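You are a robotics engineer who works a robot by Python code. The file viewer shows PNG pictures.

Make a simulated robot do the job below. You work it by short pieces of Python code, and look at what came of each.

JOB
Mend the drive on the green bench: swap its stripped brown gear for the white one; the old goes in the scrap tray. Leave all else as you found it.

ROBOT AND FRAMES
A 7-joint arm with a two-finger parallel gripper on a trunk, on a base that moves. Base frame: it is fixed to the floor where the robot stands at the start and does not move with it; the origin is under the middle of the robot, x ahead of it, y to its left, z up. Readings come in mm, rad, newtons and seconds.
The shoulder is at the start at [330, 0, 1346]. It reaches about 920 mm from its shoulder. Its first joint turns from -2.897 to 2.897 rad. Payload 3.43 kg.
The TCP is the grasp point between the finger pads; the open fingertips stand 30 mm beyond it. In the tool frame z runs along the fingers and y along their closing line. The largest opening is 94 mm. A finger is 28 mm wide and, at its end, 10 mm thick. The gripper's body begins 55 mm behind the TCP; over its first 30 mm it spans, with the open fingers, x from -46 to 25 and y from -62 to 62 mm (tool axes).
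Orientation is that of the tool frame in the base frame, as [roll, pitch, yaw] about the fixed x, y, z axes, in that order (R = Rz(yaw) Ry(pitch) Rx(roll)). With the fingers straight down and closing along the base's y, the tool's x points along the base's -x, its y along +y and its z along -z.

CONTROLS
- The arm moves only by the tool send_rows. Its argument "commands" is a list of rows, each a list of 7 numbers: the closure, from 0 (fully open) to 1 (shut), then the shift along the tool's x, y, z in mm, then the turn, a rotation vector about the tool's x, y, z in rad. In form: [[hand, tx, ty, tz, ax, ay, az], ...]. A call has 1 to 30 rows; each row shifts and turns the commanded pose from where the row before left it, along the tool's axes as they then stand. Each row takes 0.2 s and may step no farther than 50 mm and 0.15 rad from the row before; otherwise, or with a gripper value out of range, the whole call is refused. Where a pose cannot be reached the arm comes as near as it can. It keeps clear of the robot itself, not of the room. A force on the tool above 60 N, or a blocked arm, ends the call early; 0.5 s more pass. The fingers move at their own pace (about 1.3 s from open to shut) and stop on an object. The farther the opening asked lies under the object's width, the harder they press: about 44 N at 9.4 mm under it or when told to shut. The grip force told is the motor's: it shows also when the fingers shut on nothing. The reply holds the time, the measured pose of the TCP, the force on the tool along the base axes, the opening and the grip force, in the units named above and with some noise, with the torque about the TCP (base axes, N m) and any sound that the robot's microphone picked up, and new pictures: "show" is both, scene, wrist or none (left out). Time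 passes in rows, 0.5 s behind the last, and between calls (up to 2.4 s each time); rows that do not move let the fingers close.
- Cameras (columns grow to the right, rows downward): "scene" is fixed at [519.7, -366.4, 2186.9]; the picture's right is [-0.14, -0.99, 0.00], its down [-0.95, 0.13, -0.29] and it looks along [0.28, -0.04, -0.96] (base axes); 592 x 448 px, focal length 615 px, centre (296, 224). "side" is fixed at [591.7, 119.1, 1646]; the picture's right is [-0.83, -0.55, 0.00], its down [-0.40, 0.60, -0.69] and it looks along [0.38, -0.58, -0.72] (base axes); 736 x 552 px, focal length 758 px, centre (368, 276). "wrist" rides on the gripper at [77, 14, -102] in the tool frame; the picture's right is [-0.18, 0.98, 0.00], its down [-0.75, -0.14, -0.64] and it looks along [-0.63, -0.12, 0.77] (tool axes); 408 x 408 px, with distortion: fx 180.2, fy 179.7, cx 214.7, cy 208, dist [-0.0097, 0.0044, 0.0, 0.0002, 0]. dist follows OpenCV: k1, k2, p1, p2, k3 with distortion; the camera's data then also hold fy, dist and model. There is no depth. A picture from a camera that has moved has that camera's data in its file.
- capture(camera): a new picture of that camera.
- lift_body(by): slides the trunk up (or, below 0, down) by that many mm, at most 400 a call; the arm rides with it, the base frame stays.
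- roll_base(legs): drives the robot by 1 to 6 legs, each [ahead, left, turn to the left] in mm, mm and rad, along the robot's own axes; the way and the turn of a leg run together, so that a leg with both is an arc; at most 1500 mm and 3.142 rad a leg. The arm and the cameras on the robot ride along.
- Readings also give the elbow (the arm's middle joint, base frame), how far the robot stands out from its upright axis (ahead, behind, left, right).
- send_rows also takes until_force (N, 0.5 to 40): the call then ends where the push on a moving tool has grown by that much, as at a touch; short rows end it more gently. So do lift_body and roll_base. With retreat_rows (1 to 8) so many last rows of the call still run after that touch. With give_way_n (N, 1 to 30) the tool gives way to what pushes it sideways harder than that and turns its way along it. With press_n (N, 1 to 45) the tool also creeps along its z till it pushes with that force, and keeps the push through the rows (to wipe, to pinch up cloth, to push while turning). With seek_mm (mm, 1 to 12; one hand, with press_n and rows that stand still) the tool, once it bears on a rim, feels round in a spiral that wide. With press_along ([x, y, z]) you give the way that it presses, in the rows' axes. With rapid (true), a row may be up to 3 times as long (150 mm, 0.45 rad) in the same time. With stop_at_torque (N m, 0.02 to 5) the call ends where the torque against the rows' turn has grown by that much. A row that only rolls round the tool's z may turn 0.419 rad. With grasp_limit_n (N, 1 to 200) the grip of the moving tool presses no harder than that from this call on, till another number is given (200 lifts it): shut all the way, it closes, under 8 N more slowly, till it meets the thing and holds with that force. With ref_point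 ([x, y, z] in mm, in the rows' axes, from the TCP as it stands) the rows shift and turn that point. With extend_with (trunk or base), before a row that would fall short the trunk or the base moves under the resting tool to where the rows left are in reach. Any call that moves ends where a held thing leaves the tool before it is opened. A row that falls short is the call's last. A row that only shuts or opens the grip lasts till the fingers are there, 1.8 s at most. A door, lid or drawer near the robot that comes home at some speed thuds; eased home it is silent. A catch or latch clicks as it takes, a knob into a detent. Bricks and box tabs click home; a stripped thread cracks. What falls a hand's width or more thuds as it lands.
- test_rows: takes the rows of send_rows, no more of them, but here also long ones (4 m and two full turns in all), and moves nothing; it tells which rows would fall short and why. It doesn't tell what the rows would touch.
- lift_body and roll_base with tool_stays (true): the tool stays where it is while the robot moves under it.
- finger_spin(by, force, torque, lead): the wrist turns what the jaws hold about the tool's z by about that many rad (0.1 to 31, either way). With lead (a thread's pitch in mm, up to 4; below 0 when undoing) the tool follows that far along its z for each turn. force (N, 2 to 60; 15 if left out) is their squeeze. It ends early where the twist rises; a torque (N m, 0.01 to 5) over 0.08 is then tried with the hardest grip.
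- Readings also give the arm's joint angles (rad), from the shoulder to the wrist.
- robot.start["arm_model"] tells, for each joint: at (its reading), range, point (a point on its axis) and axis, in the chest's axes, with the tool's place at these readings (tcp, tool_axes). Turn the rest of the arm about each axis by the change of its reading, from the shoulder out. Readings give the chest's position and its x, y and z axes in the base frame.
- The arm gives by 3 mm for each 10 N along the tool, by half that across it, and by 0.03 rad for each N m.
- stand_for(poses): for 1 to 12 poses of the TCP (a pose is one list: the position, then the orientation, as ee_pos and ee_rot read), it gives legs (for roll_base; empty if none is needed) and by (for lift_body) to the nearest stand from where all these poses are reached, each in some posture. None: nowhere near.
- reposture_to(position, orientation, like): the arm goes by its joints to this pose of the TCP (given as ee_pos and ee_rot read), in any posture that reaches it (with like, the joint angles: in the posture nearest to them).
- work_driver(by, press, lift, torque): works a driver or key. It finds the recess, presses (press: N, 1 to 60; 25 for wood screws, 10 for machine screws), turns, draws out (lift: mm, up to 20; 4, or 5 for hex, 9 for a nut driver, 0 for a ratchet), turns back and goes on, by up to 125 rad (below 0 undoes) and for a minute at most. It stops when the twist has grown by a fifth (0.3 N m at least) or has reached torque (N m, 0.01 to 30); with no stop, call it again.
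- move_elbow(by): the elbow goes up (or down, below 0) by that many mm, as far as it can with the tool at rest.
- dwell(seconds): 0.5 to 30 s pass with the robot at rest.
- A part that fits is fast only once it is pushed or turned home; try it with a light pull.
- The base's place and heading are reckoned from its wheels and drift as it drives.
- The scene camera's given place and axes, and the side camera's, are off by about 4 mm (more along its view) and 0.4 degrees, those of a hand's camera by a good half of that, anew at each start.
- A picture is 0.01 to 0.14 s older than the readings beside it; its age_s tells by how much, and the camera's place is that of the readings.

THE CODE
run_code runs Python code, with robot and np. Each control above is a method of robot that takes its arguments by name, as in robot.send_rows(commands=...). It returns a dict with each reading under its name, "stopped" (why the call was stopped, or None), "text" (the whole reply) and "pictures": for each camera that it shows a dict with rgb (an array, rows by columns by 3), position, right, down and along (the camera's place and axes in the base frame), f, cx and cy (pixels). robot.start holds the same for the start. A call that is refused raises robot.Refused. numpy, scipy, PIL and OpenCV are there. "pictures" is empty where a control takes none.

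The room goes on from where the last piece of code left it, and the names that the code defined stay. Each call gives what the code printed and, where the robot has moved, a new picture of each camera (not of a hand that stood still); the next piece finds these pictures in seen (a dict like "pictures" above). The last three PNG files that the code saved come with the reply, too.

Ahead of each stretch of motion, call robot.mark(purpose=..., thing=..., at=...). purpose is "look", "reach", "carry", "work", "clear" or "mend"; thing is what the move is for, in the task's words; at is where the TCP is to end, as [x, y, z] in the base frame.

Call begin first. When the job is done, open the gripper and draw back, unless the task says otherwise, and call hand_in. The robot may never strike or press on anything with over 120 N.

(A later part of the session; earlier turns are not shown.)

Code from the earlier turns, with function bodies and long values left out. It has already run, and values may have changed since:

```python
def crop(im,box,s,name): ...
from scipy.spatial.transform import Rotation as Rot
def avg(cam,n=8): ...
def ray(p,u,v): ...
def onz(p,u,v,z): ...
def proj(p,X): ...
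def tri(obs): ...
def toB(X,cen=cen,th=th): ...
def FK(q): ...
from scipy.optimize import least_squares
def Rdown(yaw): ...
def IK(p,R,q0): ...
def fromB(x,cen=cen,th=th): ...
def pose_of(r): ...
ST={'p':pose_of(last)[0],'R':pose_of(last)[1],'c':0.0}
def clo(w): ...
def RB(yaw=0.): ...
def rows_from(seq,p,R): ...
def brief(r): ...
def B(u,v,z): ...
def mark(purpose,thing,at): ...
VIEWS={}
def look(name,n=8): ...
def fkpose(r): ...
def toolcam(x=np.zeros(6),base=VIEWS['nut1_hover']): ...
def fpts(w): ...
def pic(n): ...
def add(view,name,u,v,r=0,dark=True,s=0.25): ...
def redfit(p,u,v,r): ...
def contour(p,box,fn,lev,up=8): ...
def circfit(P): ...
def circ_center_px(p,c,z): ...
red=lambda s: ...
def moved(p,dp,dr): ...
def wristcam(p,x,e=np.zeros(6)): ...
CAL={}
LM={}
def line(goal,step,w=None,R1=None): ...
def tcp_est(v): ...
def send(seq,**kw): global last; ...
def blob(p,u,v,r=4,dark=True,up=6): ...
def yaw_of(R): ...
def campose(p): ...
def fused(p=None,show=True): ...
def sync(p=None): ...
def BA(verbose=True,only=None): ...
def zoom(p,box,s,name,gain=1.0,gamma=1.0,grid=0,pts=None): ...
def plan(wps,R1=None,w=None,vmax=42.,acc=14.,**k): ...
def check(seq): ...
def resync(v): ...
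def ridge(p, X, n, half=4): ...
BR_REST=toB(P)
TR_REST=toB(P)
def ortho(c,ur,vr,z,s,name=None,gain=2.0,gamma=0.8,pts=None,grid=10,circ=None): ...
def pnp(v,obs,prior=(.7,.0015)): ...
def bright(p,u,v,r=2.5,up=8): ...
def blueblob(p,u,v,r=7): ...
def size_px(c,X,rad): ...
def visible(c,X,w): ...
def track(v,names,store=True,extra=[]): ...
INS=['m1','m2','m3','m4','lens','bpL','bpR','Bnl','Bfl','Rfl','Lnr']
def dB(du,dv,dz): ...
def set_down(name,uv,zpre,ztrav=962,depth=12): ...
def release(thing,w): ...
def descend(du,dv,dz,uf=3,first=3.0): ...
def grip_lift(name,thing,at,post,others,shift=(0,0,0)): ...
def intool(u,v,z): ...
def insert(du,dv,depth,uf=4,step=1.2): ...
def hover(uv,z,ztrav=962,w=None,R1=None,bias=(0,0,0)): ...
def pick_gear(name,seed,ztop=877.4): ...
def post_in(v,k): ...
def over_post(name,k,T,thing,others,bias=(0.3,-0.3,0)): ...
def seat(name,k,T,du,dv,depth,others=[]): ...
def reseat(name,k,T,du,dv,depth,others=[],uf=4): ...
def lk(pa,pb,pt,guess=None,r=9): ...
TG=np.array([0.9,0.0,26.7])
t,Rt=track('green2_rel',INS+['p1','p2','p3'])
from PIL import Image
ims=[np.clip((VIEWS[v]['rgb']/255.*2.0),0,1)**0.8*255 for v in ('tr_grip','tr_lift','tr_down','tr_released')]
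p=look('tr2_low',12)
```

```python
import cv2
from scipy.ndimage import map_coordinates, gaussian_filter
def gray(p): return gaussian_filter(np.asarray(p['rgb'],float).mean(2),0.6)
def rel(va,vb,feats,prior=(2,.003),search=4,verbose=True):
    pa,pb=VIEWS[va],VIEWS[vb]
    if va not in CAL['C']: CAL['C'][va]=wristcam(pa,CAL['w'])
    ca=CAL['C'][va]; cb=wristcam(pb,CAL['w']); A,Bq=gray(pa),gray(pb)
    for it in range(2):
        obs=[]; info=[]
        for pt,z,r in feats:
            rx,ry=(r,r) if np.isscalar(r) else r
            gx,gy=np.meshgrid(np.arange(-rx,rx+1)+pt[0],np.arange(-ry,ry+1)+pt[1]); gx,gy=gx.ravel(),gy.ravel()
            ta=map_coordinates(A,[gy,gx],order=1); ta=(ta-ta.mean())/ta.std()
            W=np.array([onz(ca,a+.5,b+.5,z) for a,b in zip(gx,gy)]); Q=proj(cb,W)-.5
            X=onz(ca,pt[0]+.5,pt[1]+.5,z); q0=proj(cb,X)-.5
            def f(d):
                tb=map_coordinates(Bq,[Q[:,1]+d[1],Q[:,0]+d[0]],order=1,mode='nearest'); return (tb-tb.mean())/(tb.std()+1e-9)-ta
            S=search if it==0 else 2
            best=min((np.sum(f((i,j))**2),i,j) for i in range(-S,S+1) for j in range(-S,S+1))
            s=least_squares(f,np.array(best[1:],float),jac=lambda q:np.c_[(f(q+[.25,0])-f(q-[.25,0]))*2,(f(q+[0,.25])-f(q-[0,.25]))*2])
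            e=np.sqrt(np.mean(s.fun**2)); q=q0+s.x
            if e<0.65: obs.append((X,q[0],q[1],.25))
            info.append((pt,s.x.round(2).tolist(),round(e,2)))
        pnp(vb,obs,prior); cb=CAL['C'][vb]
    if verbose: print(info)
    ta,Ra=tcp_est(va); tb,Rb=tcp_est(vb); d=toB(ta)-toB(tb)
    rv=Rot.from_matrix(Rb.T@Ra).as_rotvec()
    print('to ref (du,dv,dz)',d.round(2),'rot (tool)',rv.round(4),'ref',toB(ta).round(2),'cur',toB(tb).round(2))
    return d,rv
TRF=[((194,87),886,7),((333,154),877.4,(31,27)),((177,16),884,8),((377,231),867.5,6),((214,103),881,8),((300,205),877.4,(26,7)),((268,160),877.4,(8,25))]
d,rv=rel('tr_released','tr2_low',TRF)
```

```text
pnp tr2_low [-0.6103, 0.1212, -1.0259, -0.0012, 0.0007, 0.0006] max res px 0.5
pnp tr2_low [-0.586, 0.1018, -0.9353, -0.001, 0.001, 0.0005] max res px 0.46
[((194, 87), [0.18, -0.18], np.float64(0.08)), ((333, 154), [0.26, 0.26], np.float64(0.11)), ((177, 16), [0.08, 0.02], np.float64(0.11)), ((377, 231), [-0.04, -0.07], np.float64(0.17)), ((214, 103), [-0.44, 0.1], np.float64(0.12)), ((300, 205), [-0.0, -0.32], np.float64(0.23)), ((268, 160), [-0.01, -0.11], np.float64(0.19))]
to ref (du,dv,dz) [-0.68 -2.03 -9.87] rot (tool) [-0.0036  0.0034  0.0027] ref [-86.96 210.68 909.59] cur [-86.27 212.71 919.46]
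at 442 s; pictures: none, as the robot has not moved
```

```python
a=ST['p'].copy(); c0=ST['c']
seq=[(a+dB(-0.3*f,-1.7*f,z),ST['R'],c0+(clo(11)-c0)*g) for f,z,g in [(.6,-1.2,0),(1,-3,0),(1,-5.2,.3),(1,-7.4,.7),(1,-9.6,1)]]
r=send(seq,until_force=3)
p=look('tr2_pre',12)
d,rv=rel('tr_released','tr2_pre',TRF)
```

```text
t 443.7 B [-86.91 211.45 912.3 ] rot [-0.0038  0.0004 -1.5677] cmd-meas [ 0.22 -0.32  0.1 ] w 10.6 g 0.0 F [-0.1, 0.1, -0.2] T [0.02, -0.02, 0.02] stopped None
    joints allow a turn about the tool's z of: [1.571, -4.887]
pnp tr2_pre [-0.1115, -1.3225, -0.8225, -0.0009, 0.0005, -0.001] max res px 0.21
pnp tr2_pre [-0.1453, -1.2781, -0.8268, -0.001, 0.0004, -0.0009] max res px 0.2
[((194, 87), [0.02, -0.18], np.float64(0.06)), ((333, 154), [0.21, 0.13], np.float64(0.08)), ((177, 16), [0.13, 0.06], np.float64(0.09)), ((377, 231), [-0.04, -0.09], np.float64(0.09)), ((214, 103), [-0.13, 0.21], np.float64(0.09)), ((300, 205), [0.03, -0.08], np.float64(0.2)), ((268, 160), [0.0, -0.05], np.float64(0.16))]
to ref (du,dv,dz) [-1.63 -0.54 -1.38] rot (tool) [-0.0039  0.0033  0.0023] ref [-86.96 210.68 909.59] cur [-85.33 211.22 910.96]
at 444 s; pictures: scene, wrist, side
```

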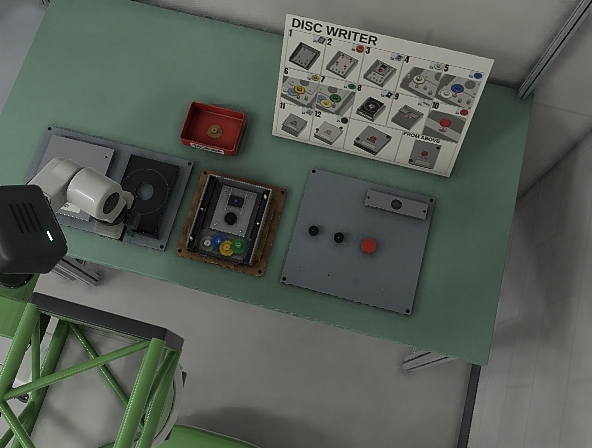

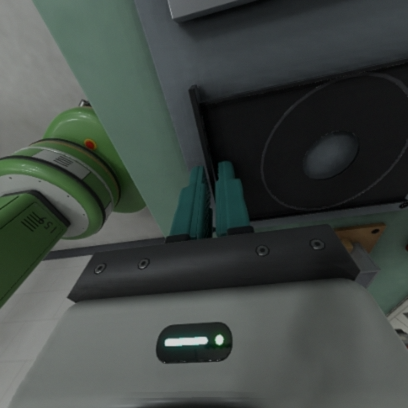

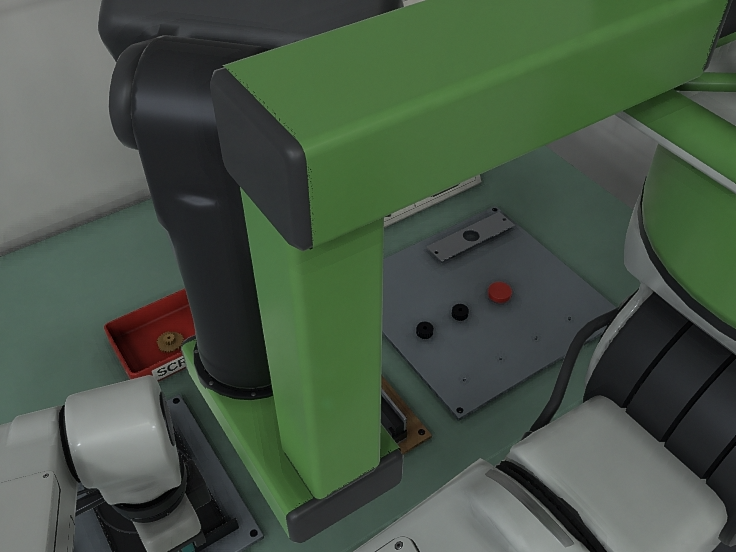

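```python
g=ST['p']+dB(-1.4,-0.5,-1.2)
r=send([(g,ST['R'],clo(10)),(g,ST['R'],1.0)],grasp_limit_n=200)
p=look('tr2_grip',16)
TRH=[((194,87),886,7),((333,154),877.4,(31,27)),((214,103),881,8),((268,160),877.4,(8,25))]
d,rv=rel('tr_down','tr2_grip',TRF)
for pt,r_ in [((194,87),7),((333,154),27),((268,160),12),((214,103),8),((310,207),10),((370,70),12)]:
    print(pt,[ (lk(VIEWS['tr_lift'],VIEWS[v],pt,r=r_)[0]-pt).round(2).tolist() for v in ('tr_grip','tr_down','tr2_grip')])
```

```text
t 444.8 B [-87.7 211.  911.4] rot [-0.0038  0.0004 -1.5677] cmd-meas [-0.39 -0.38 -0.2 ] w 3.1 g 43.6 F [0.1, 0.2, 0.1] T [-0.02, -0.02, 0.01] stopped None
    joints allow a turn about the tool's z of: [1.571, -4.887]
pnp tr2_grip [-0.5508, 0.5303, -0.2393, 0.0005, 0.001, 0.0006] max res px 2.15
pnp tr2_grip [-0.5319, 0.4951, -0.1595, 0.0007, 0.0013, 0.0007] max res px 2.09
[((194, 87), [-0.08, 0.38], np.float64(0.05)), ((333, 154), [-0.36, 0.12], np.float64(0.07)), ((177, 16), [2.13, -0.9], np.float64(0.09)), ((377, 231), [1.07, -0.11], np.float64(0.13)), ((214, 103), [-0.37, 0.51], np.float64(0.12)), ((300, 205), [-0.32, -0.18], np.float64(0.12)), ((268, 160), [-0.05, -0.24], np.float64(0.14))]
to ref (du,dv,dz) [-0.04  0.15  0.05] rot (tool) [-0.0024  0.0009  0.0011] ref [-86.76 212.21 909.97] cur [-86.72 212.06 909.92]
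(194, 87) [[-0.57, 0.0], [-0.15, -0.09], [-0.2, -0.04]]
(333, 154) [[7.69, 6.8], [-1.13, -12.68], [-1.26, -11.91]]
(268, 160) [[-0.01, 0.48], [-0.07, 0.45], [0.11, -0.37]]
(214, 103) [[-4.06, 0.6], [-6.18, 0.66], [-6.22, 0.72]]
(310, 207) [[5.57, 6.42], [2.36, 0.04], [1.44, 0.11]]
(370, 70) [[-2.45, -0.18], [-10.13, -10.97], [-20.96, -8.91]]
at 445 s; pictures: scene, wrist, side
```

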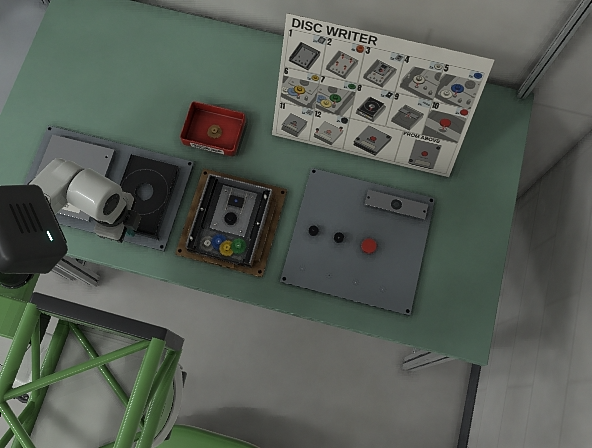

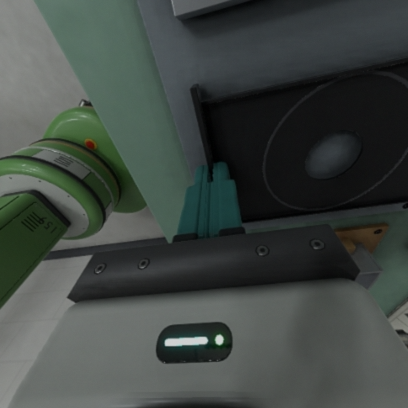

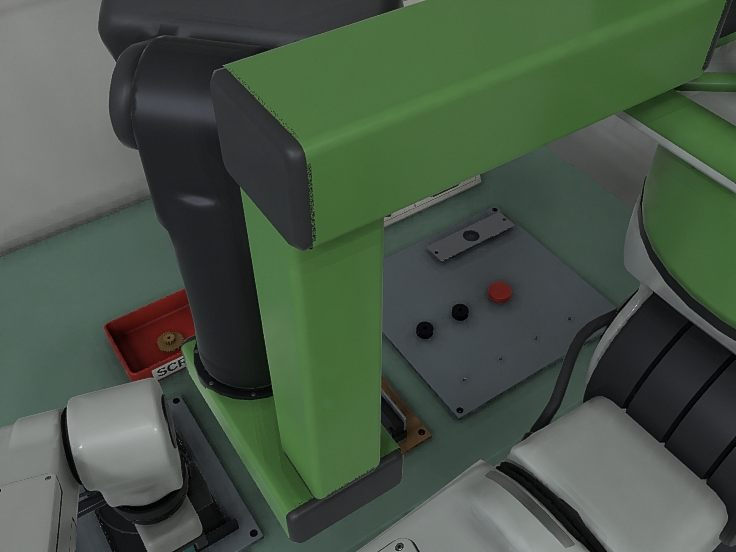

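```python
tl,Rl=tcp_est('tr_lift'); tg,Rg=tcp_est('tr_grip'); print('lift ref',toB(tl).round(2),yaw_of(Rl),'grip ref',toB(tg).round(2),yaw_of(Rg),Rot.from_matrix(Rg@RB(yaw_of(Rg)).T).as_rotvec().round(4))
ST['p']=B(-86.6,211.3,910.6)
mark('carry','disc tray',tg)
G=toB(tg)
seq=plan([np.r_[ST['p'][:2],982],B(G[0]-0.3,G[1],982),B(G[0]-0.3,G[1],953)],blend=25,vmax=36,acc=11,vend=5,endlen=10)
check(seq); r=send(seq)
p=look('tr2_near',16); t,Rt=track('tr2_near',['Bnl','bpL','Lnr','Bfl'])
zoom(p,(150,0,408,240),4,'a.png',2.6,0.8,grid=20,pts=proj(CAL['C']['tr2_near'],[LM[k] for k in ('Bnl','bpL','bpR','nutN','nutF')])-.5)
zoom(VIEWS['tr_lift'],(150,0,408,240),4,'b.png',2.6,0.8,grid=20)
```

```text
lift ref [-101.77    2.83  943.11] -1.5687688001132767 grip ref [-100.14    2.82  926.02] -1.5699656566438767 [ 0.0007  0.0037 -0.    ]
14 every row is in reach
t 448.1 B [-102.05    2.56  952.5 ] rot [-0.0014 -0.0025 -1.5667] cmd-meas [1.61 0.27 0.5 ] w 3.1 g 44.1 F [-0.1, 0.3, 0.2] T [0.02, 0.04, -0.03] stopped None
    joints allow a turn about the tool's z of: [1.222, -4.014]
   blob off 192.6 34.9 194.2 36.3
pnp tr2_near [-0.4766, 0.9482, -0.4725, 0.0007, 0.0005, 0.0002] max res px 0.13
pnp tr2_near [-0.5088, 1.0819, -0.3517, 0.0011, 0.0004, -0.0005] max res px 0.12
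  used {'Bnl': [-0.0, -0.1], 'bpL': [-0.1, 0.1]}
  tcp [-101.02    2.27  950.61] tilt [-0.0012 -0.0028] yaw -1.5691 cmd [-100.44    2.82  953.  ]
at 448 s; pictures: scene, wrist, side, a.png, b.png
```

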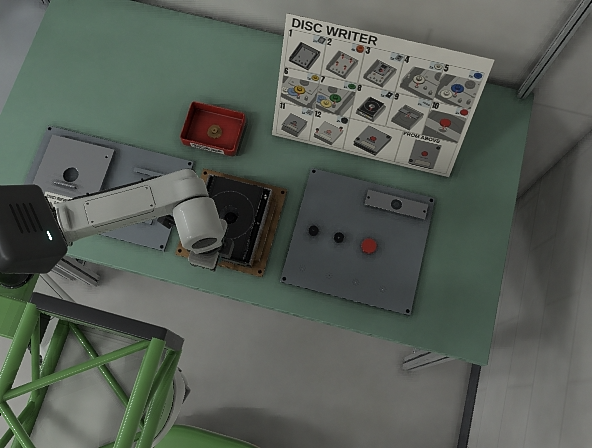

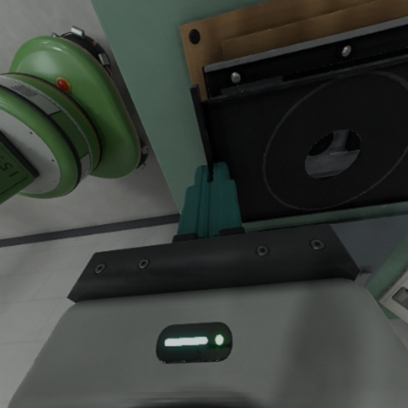

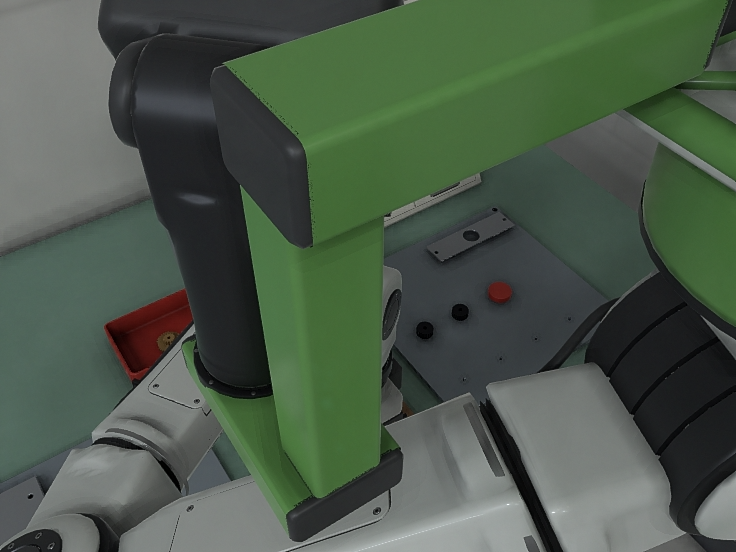

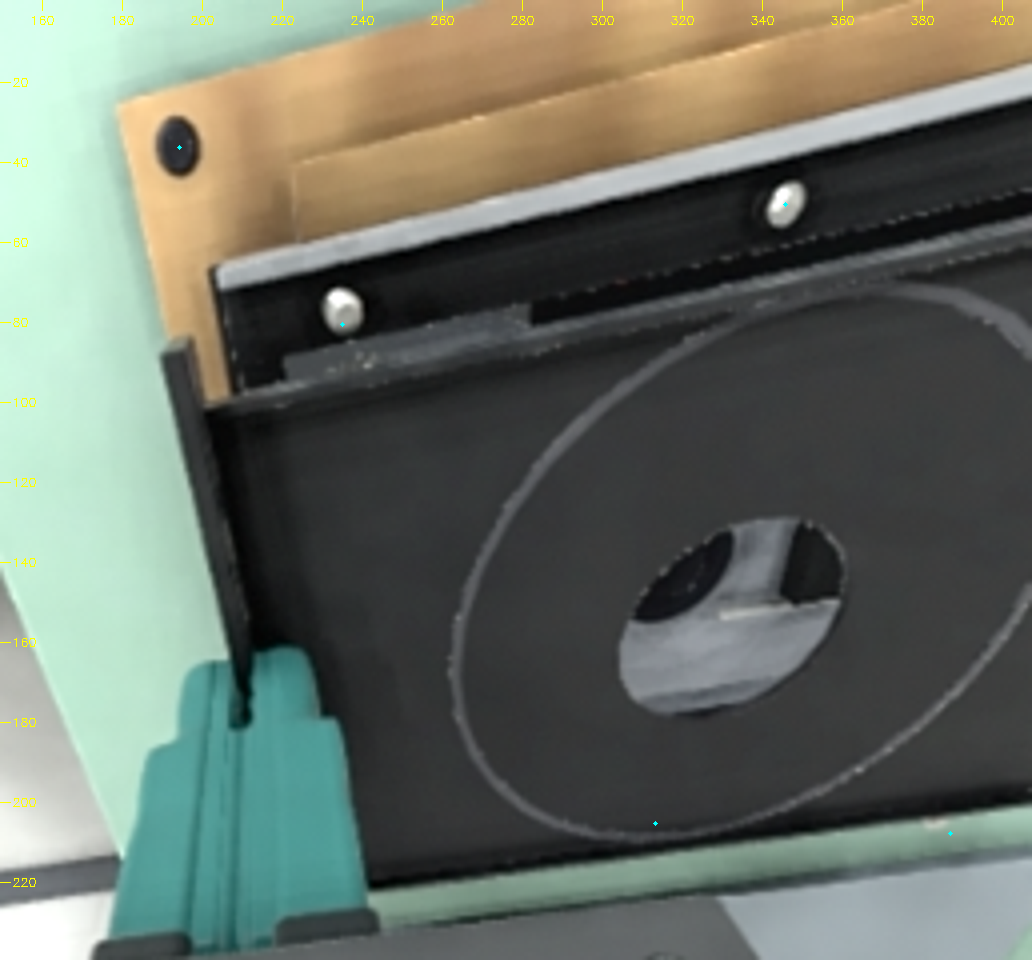

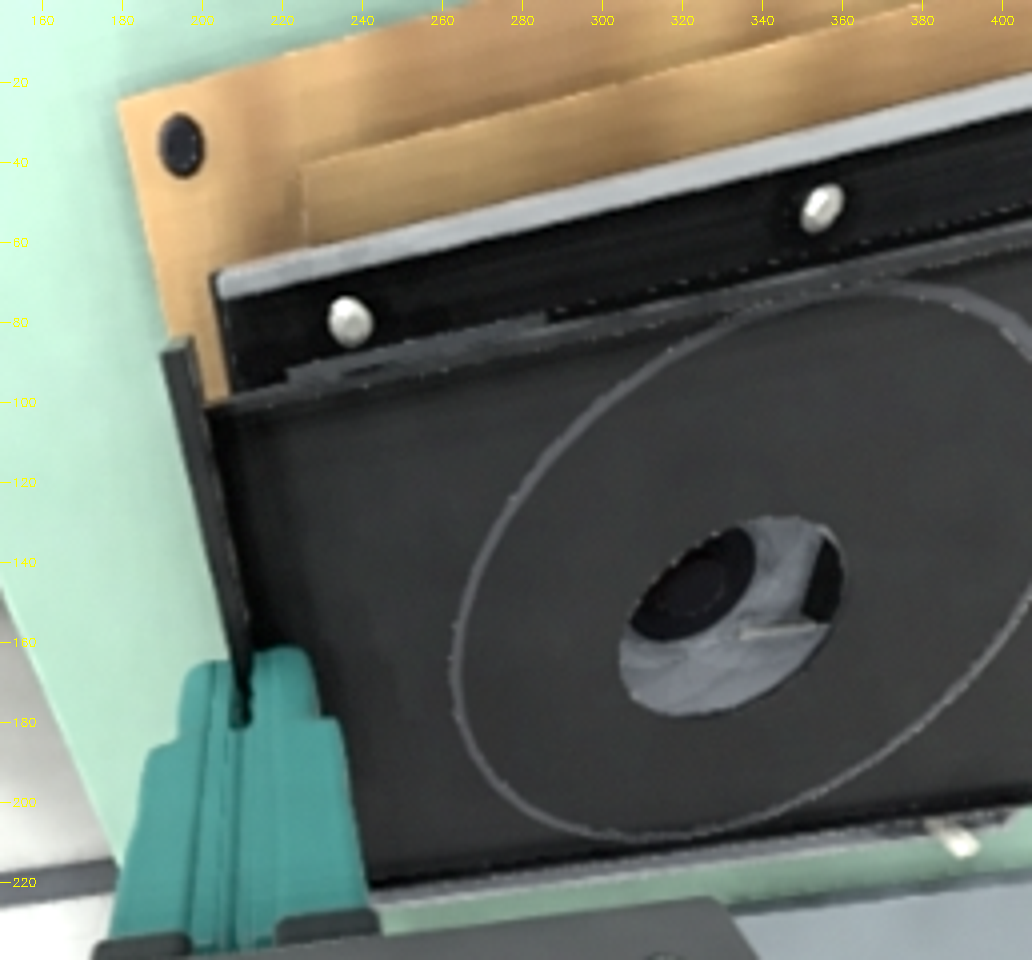

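```python
mark('work','disc tray',tg)
r=descend(0.4,0.5,-13.5,uf=3)
p=look('tr2_mid',16); t,Rt=track('tr2_mid',['Bnl','bpL','Lnr','Bfl'])
DRF=[((194.5,36),867.5,(11,12)),((237,80),916,8),((355,51),902,8),((206,70),906,7),((183,26),866,7)]
d,rv=rel('tr_lift','tr2_mid',DRF); t,Rt=tcp_est('tr2_mid'); print('to seated',(toB(tg)-toB(t)).round(2), Rot.from_matrix(Rt.T@Rg).as_rotvec().round(4))
zoom(p,(150,0,408,240),4,'a.png',2.6,0.8,grid=20)
zoom(VIEWS['tr_grip'],(150,0,408,240),4,'b.png',2.6,0.8,grid=20)
```

```text
t 450.0 B [-100.58    3.72  939.9 ] rot [-0.0014 -0.0025 -1.5667] cmd-meas [ 0.54 -0.39 -0.4 ] w 3.1 g 44.0 F [0.2, -0.3, -0.4] T [0.0, 0.01, 0.03] stopped None
    joints allow a turn about the tool's z of: [1.396, -4.014]
pnp tr2_mid [-0.8531, 0.1796, 0.0489, 0.0002, 0.0007, 0.0001] max res px 0.06
pnp tr2_mid [-0.8542, 0.1799, 0.049, 0.0002, 0.0007, 0.0001] max res px 0.06
  used {'Bnl': [-0.1, 0.0]}
  tcp [-99.94   3.41 940.6 ] tilt [-0.0015 -0.0012] yaw -1.5684 cmd [-100.04    3.32  939.5 ]
pnp tr2_mid [-2.4826, 0.4003, -1.5851, 0.0003, -0.006, -0.0011] max res px 0.28
pnp tr2_mid [-2.5016, 0.4304, -1.5947, 0.0001, -0.0062, -0.001] max res px 0.29
[((194.5, 36), [-0.29, 0.14], np.float64(0.06)), ((237, 80), [0.23, -0.08], np.float64(0.12)), ((355, 51), [0.01, 0.11], np.float64(0.08)), ((206, 70), [0.22, -0.2], np.float64(0.16)), ((183, 26), [-0.22, 0.12], np.float64(0.29))]
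to ref (du,dv,dz) [-0.78 -0.46  4.45] rot (tool) [ 0.0115 -0.0005 -0.0008] ref [-101.77    2.83  943.11] cur [-100.99    3.29  938.66]
to seated [  0.85  -0.47 -12.64] [ 0.0117 -0.0025  0.0004]
at 450 s; pictures: scene, wrist, side, a.png, b.png
```

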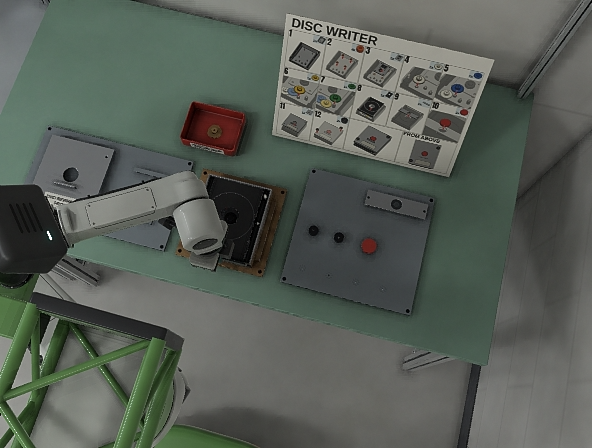

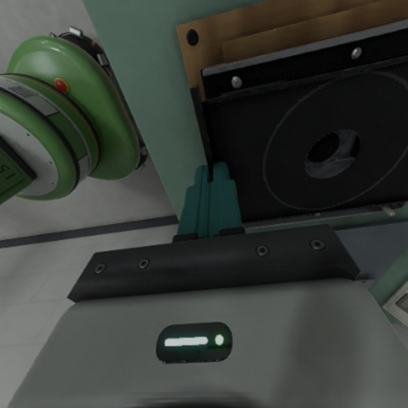

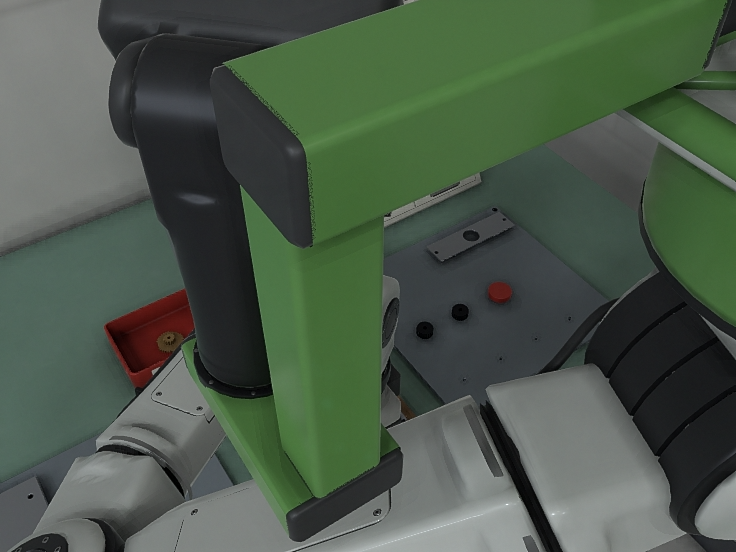

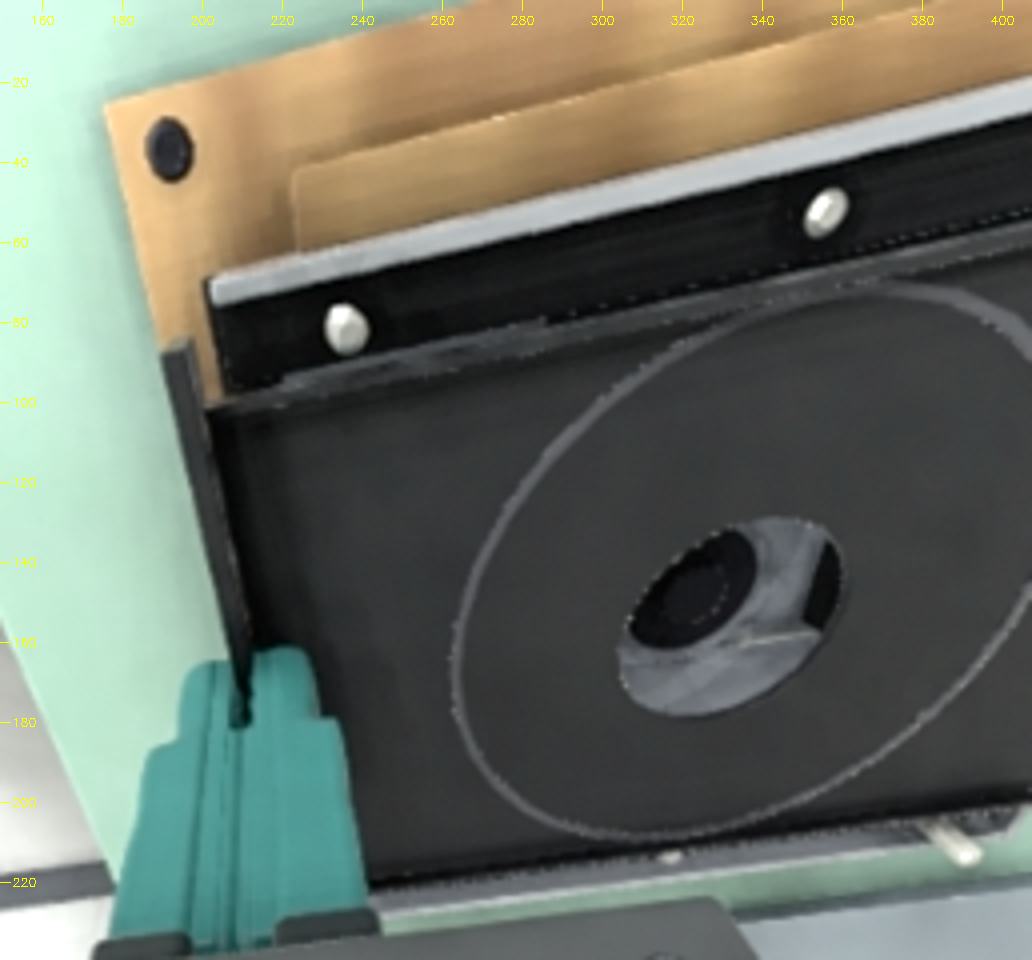

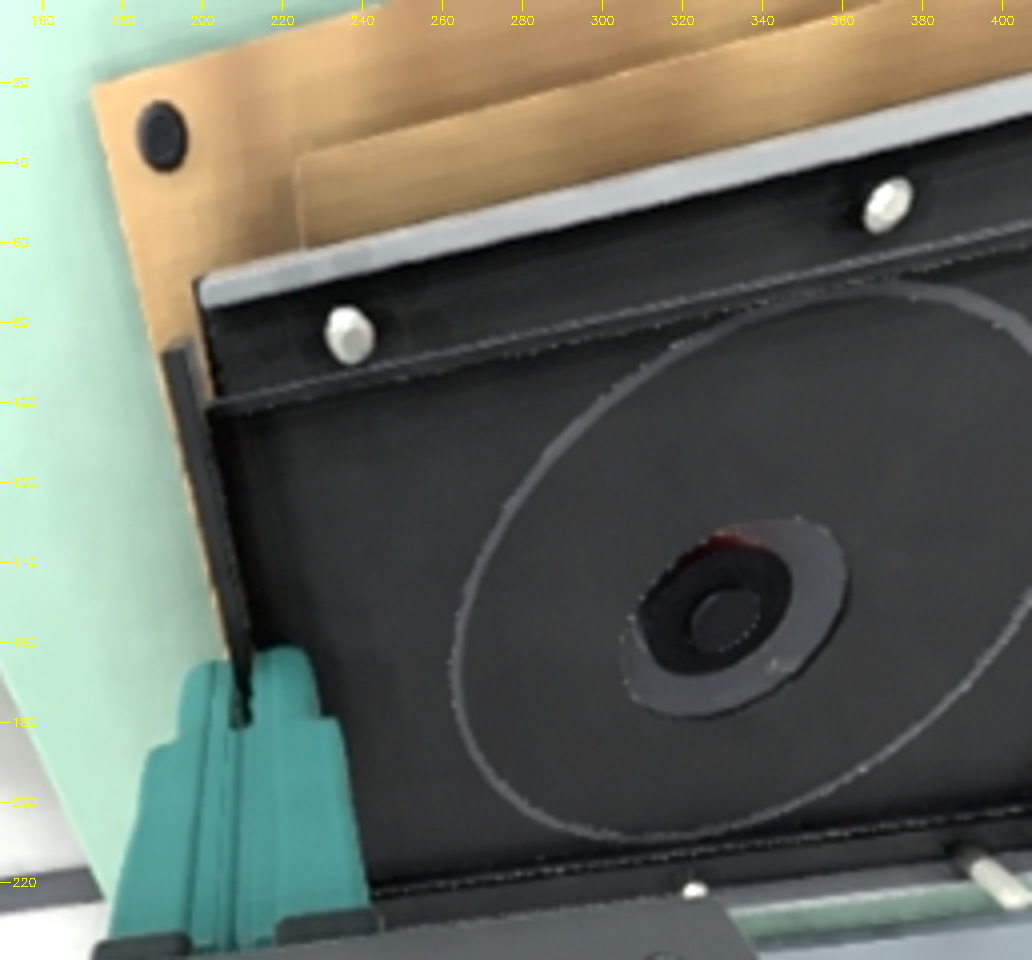

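```python
a=ST['p'].copy(); R1=ST['R']@Rot.from_rotvec([0.005,0,0]).as_matrix()
seq=[(a+dB(0.3,-0.45,-1.0),R1,1.0)]+[(a+dB(0.3,-0.45,-z),R1,1.0) for z in np.r_[3,5,7,8.8,np.arange(10.2,17,1.1)]]
r=send(seq,until_force=3.5)
p=look('tr2_in',16)
DRG=[((190,33.5),867.5,(11,12)),((237,83),916,8),((371,50.5),902,8),((203,73),906,7),((176,24),866,7),((398,219),912,8)]
d,rv=rel('tr_grip','tr2_in',DRG)
zoom(p,(150,0,408,240),4,'a.png',2.6,0.8,grid=20)
```

```text
t 452.8 B [-101.3     2.33  926.  ] rot [-0.0054  0.0045 -1.5667] cmd-meas [1.56 0.54 0.  ] w 3.1 g 43.9 F [-0.3, -0.3, 1.6] T [0.07, -0.04, 0.0] stopped stopped in row 12: the force on the tool changed by as much as was asked; the commanded pose now lies on the row's line, as far along as the tool got
    joints allow a turn about the tool's z of: [1.396, -4.189]
    stopped in row 12: the force on the tool changed by as much as was asked; the commanded pose now lies on the row's line, as far along as the tool got
pnp tr2_in [-1.7771, 2.2476, -0.9433, -0.0035, -0.0074, -0.0022] max res px 0.27
pnp tr2_in [-1.7651, 2.2483, -0.9296, -0.0036, -0.0072, -0.0021] max res px 0.26
[((190, 33.5), [-0.17, 0.18], np.float64(0.07)), ((237, 83), [0.26, -0.13], np.float64(0.12)), ((371, 50.5), [0.08, -0.03], np.float64(0.08)), ((203, 73), [0.06, -0.01], np.float64(0.2)), ((176, 24), [-0.2, -0.02], np.float64(0.42)), ((398, 219), [-0.18, -0.07], np.float64(0.17))]
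to ref (du,dv,dz) [1.71 0.82 1.49] rot (tool) [ 0.0046  0.0028 -0.0006] ref [-100.14    2.82  926.02] cur [-101.85    2.01  924.53]
at 453 s; pictures: scene, wrist, side, a.png
```

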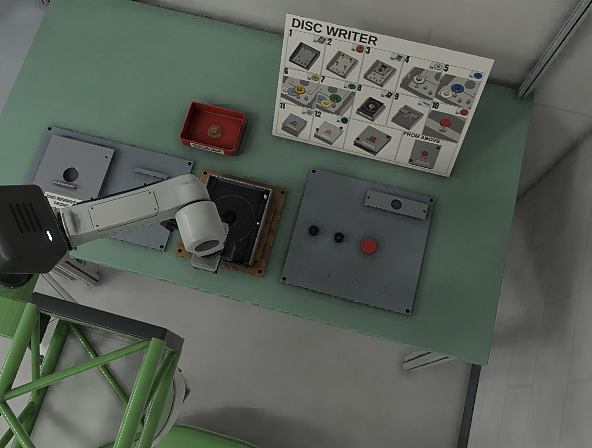

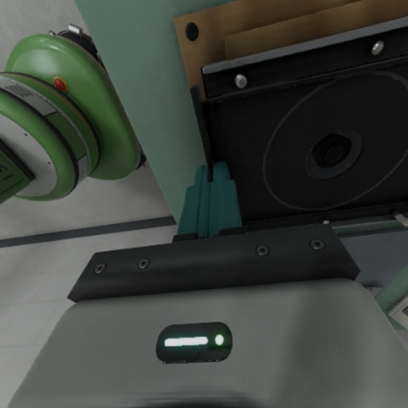

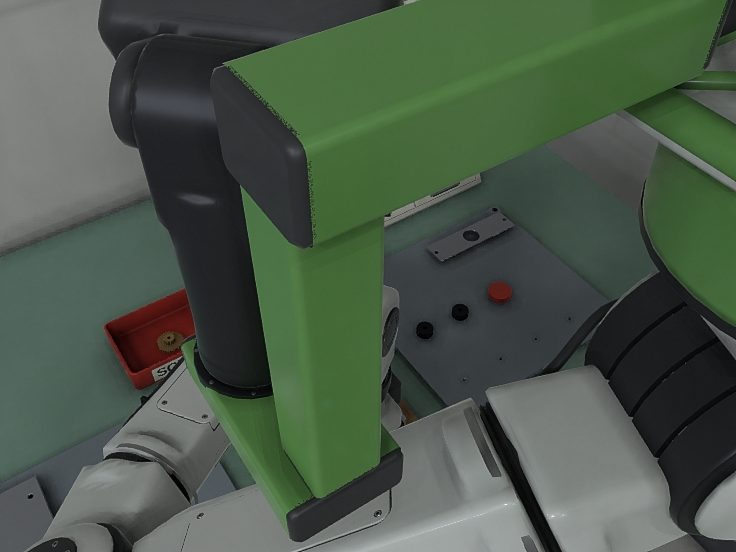

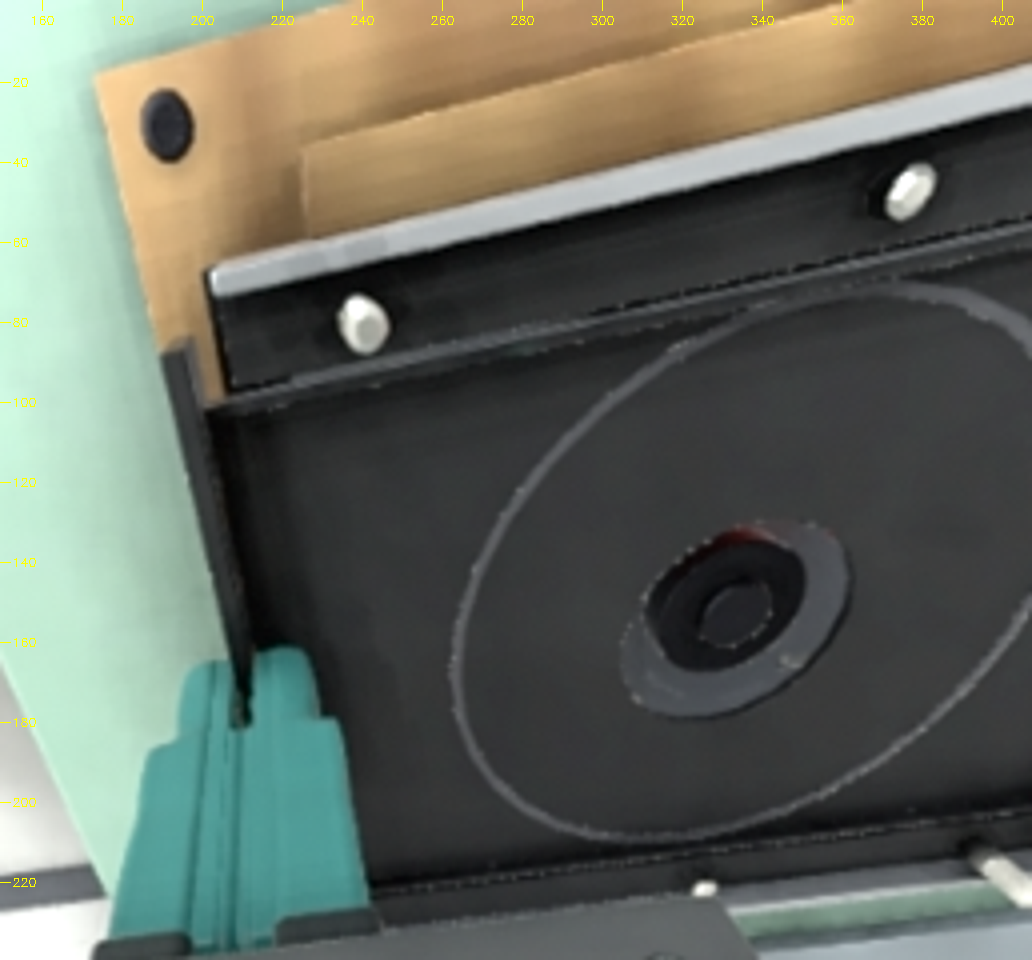

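```python
def ringfit(v,z=893.0,c0=(-4,3.6),R0=52):
    p=VIEWS[v]; c=CAL['C'][v]; A=gray(p); pts=[]
    for it in range(2):
        pts=[]
        for th in np.arange(0,2*np.pi,0.05):
            rr=np.arange(R0-(7 if it==0 else 3),R0+(7 if it==0 else 3),0.2)
            W=np.array([B(c0[0]+r*np.cos(th),c0[1]+r*np.sin(th),z) for r in rr]); Q=proj(c,W)-.5
            if Q[:,0].max()>404 or Q[:,1].max()>222 or Q[:,1].min()<2 or np.sin(th)>0.85 or np.sin(th)<-0.97: continue
            s=map_coordinates(A,[Q[:,1],Q[:,0]],order=1); s=s-np.median(s)
            if s.max()<6: continue
            w=np.clip(s-0.5*s.max(),0,None); r=(w*rr).sum()/w.sum(); pts.append((c0[0]+r*np.cos(th),c0[1]+r*np.sin(th)))
        P=np.array(pts); s=least_squares(lambda x:np.hypot(P[:,0]-x[0],P[:,1]-x[1])-x[2],[*c0,R0],loss='cauchy',f_scale=.3); c0=s.x[:2]; R0=s.x[2]
    return s.x.round(2),len(P),np.median(np.abs(s.fun)).round(2)
d,rv=rel('tr_grip','tr_low',DRG,verbose=False)
for v in ('tr_low','tr_grip','tr2_in'): print(v,ringfit(v))
zoom(VIEWS['tr_low'],(150,0,408,240),4,'a.png',2.6,0.8,grid=20)
```

```text
pnp tr_low [-0.2626, -0.589, 0.4738, 0.0014, -0.0015, -0.001] max res px 0.26
pnp tr_low [-0.269, -0.5837, 0.4662, 0.0014, -0.0016, -0.001] max res px 0.26
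to ref (du,dv,dz) [ -2.12  -1.26 -14.93] rot (tool) [ 0.0012 -0.0016  0.001 ] ref [-100.14    2.82  926.02] cur [-98.02   4.09 940.94]
tr_low (array([-3.69,  3.23, 54.32]), 70, np.float64(0.11))
tr_grip (array([-3.81,  3.22, 54.52]), 48, np.float64(0.1))
tr2_in (array([-5.48,  2.62, 54.5 ]), 46, np.float64(0.1))
at 453 s; pictures: a.png
```

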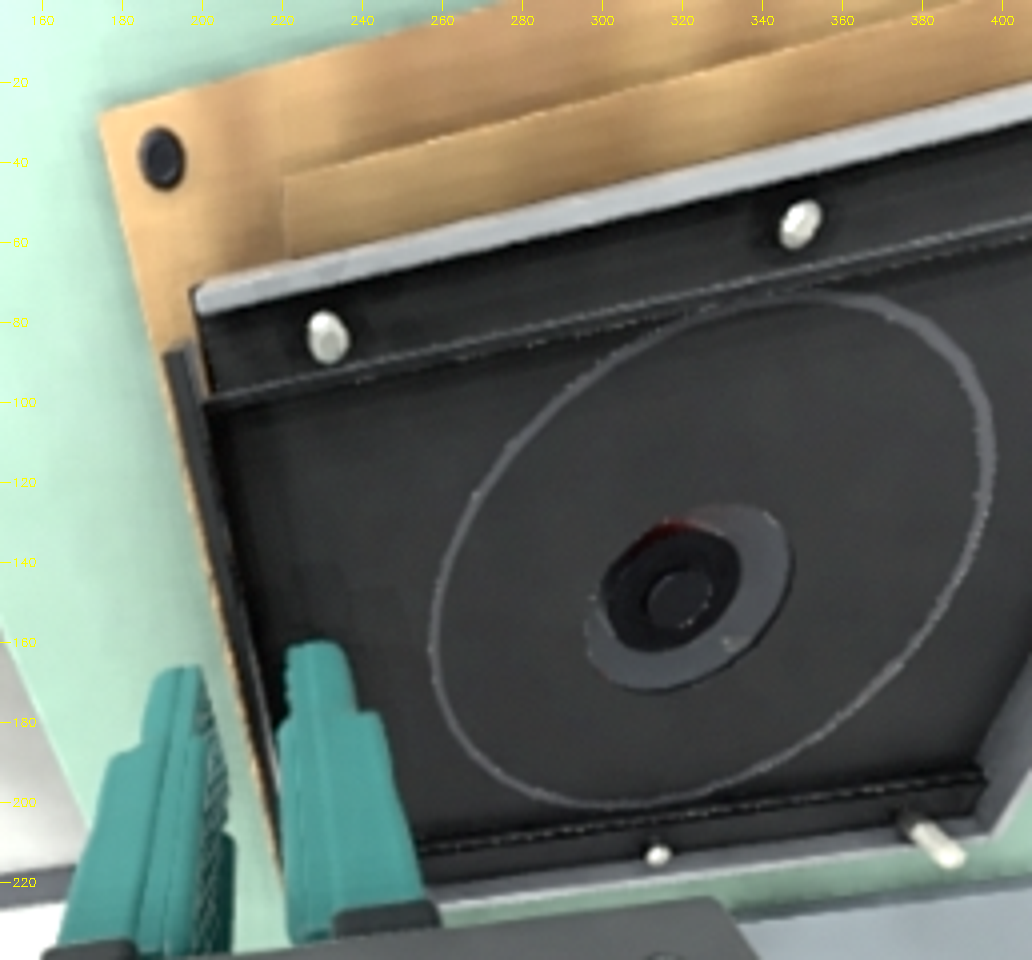

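```python
a=ST['p'].copy()
r=send([(a+dB(1.8*f,0.6*f,0.5*min(1,2*f)),ST['R'],1.0) for f in (0.34,0.67,1)],until_force=5)
p=look('tr2_home',16); d,rv=rel('tr_grip','tr2_home',DRG,verbose=False); print(ringfit('tr2_home'))
zoom(p,(150,0,408,240),4,'a.png',2.6,0.8,grid=20)
```

```text
t 453.6 B [-100.27    2.98  927.6 ] rot [-0.0054  0.0045 -1.5667] cmd-meas [ 2.33  0.5  -1.1 ] w 3.1 g 44.2 F [-0.4, 0.4, -0.3] T [-0.03, -0.01, -0.01] stopped None
    joints allow a turn about the tool's z of: [1.396, -4.189]
pnp tr2_home [-2.3592, 0.9627, -0.248, -0.0016, -0.008, -0.0029] max res px 0.35
pnp tr2_home [-2.3575, 0.9616, -0.2364, -0.0016, -0.008, -0.0029] max res px 0.37
to ref (du,dv,dz) [-0.44  0.1   1.55] rot (tool) [ 0.006  -0.0002 -0.0004] ref [-100.14    2.82  926.02] cur [-99.7    2.73 924.46]
(array([-3.27,  3.45, 54.49]), 44, np.float64(0.16))
at 454 s; pictures: scene, wrist, side, a.png
```

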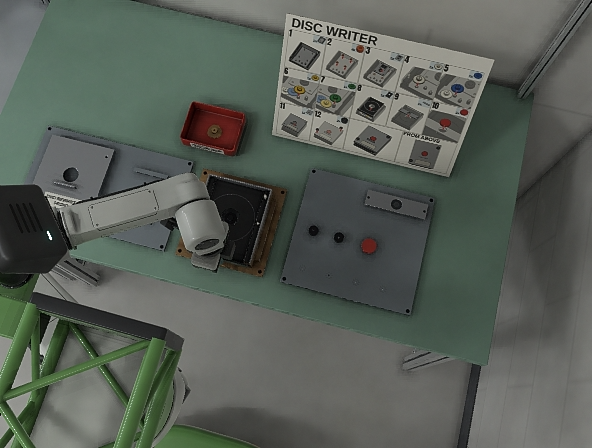

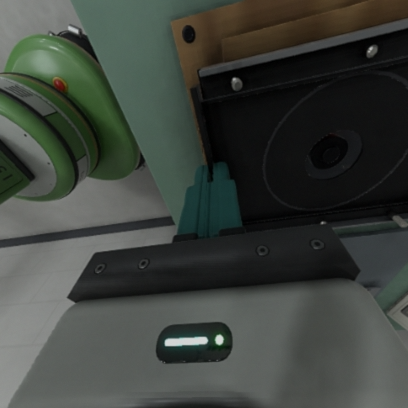

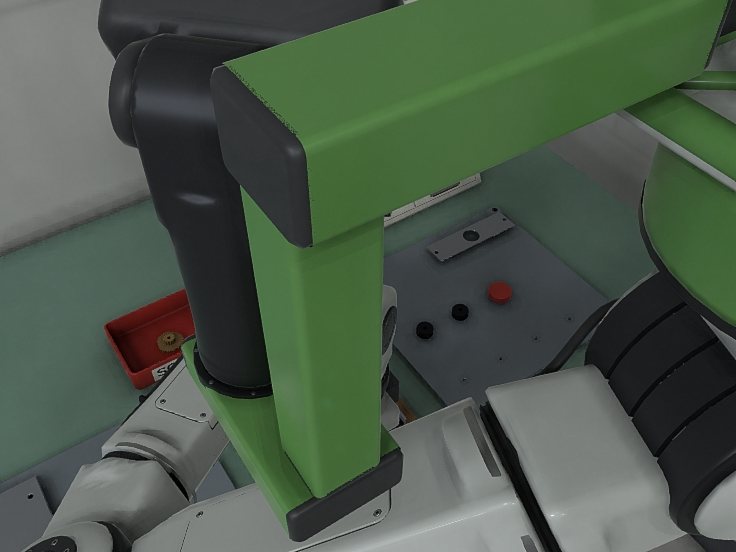

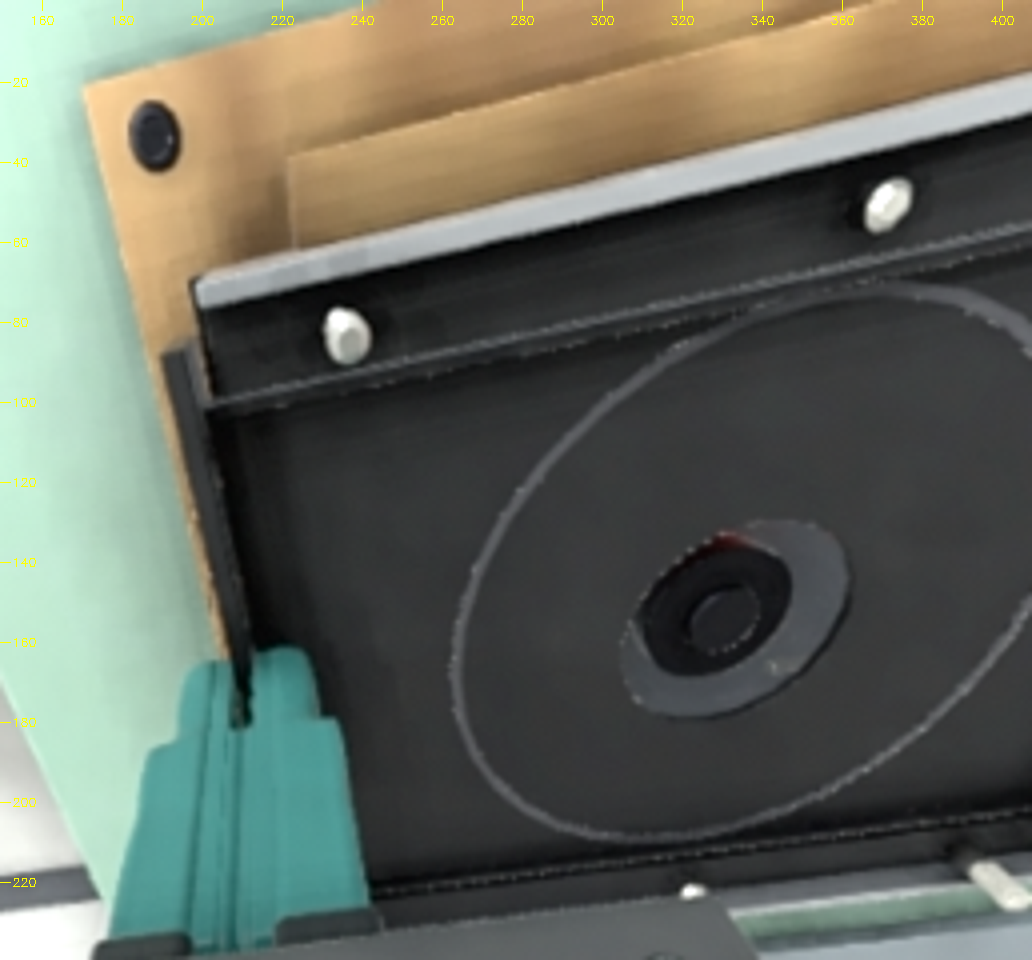

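```python
release('disc tray',12)
p=look('tr2_rel',16); d,rv=rel('tr_grip','tr2_rel',DRG,verbose=False); print(ringfit('tr2_rel'))
zoom(p,(150,0,408,240),4,'a.png',2.6,0.8,grid=20)
print([v for v in VIEWS if v.startswith('br')], BR_REST, [v for v in CAL['C'] if v.startswith('br')])
def sheet(vs,name,box=(100,0,408,250),s=2.3,gain=2.2):
    ims=[np.clip((np.asarray(VIEWS[v]['rgb'],float)[box[1]:box[3],box[0]:box[2]]/255.*gain),0,1)**0.8*255 for v in vs]
    if len(ims)%2: ims.append(ims[0]*0)
    M=np.vstack([np.hstack(ims[i:i+2]) for i in range(0,len(ims),2)]).astype(np.uint8)
    Image.fromarray(M).resize((int(M.shape[1]*s),int(M.shape[0]*s)),Image.BICUBIC).save(name)
sheet([v for v in VIEWS if v.startswith('br') and not v.startswith('brown')],'b.png')
```

```text
t 454.6 B [-100.11    3.37  927.2 ] rot [-0.0054  0.0045 -1.5667] cmd-meas [ 2.17  0.1  -0.7 ] w 11.7 g 0.1 F [0.2, 0.4, -0.5] T [0.0, -0.03, 0.01] stopped None
    mean force: [0.22, -0.03, 0.37]
    joints allow a turn about the tool's z of: [1.396, -4.189]
pnp tr2_rel [-2.3514, 1.052, -0.2075, -0.0026, -0.0076, -0.0023] max res px 0.36
pnp tr2_rel [-2.3445, 1.0582, -0.1965, -0.0026, -0.0076, -0.0023] max res px 0.35
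to ref (du,dv,dz) [-0.56 -0.36  1.72] rot (tool) [0.0059 0.0008 0.0001] ref [-100.14    2.82  926.02] cur [-99.57   3.19 924.3 ]
(array([-3.25,  4.27, 54.61]), 49, np.float64(0.13))
['br_low', 'br_grip', 'br_lift', 'br_over', 'br_down', 'brown_low', 'brown_pre', 'brown_grip', 'brown_lift', 'brown_down'] [ 126.52964046 -341.49756155  902.43179473] ['br_grip', 'br_lift', 'br_low', 'brown_low', 'brown_pre', 'brown_grip', 'brown_lift']
at 455 s; pictures: scene, wrist, side, a.png, b.png
```

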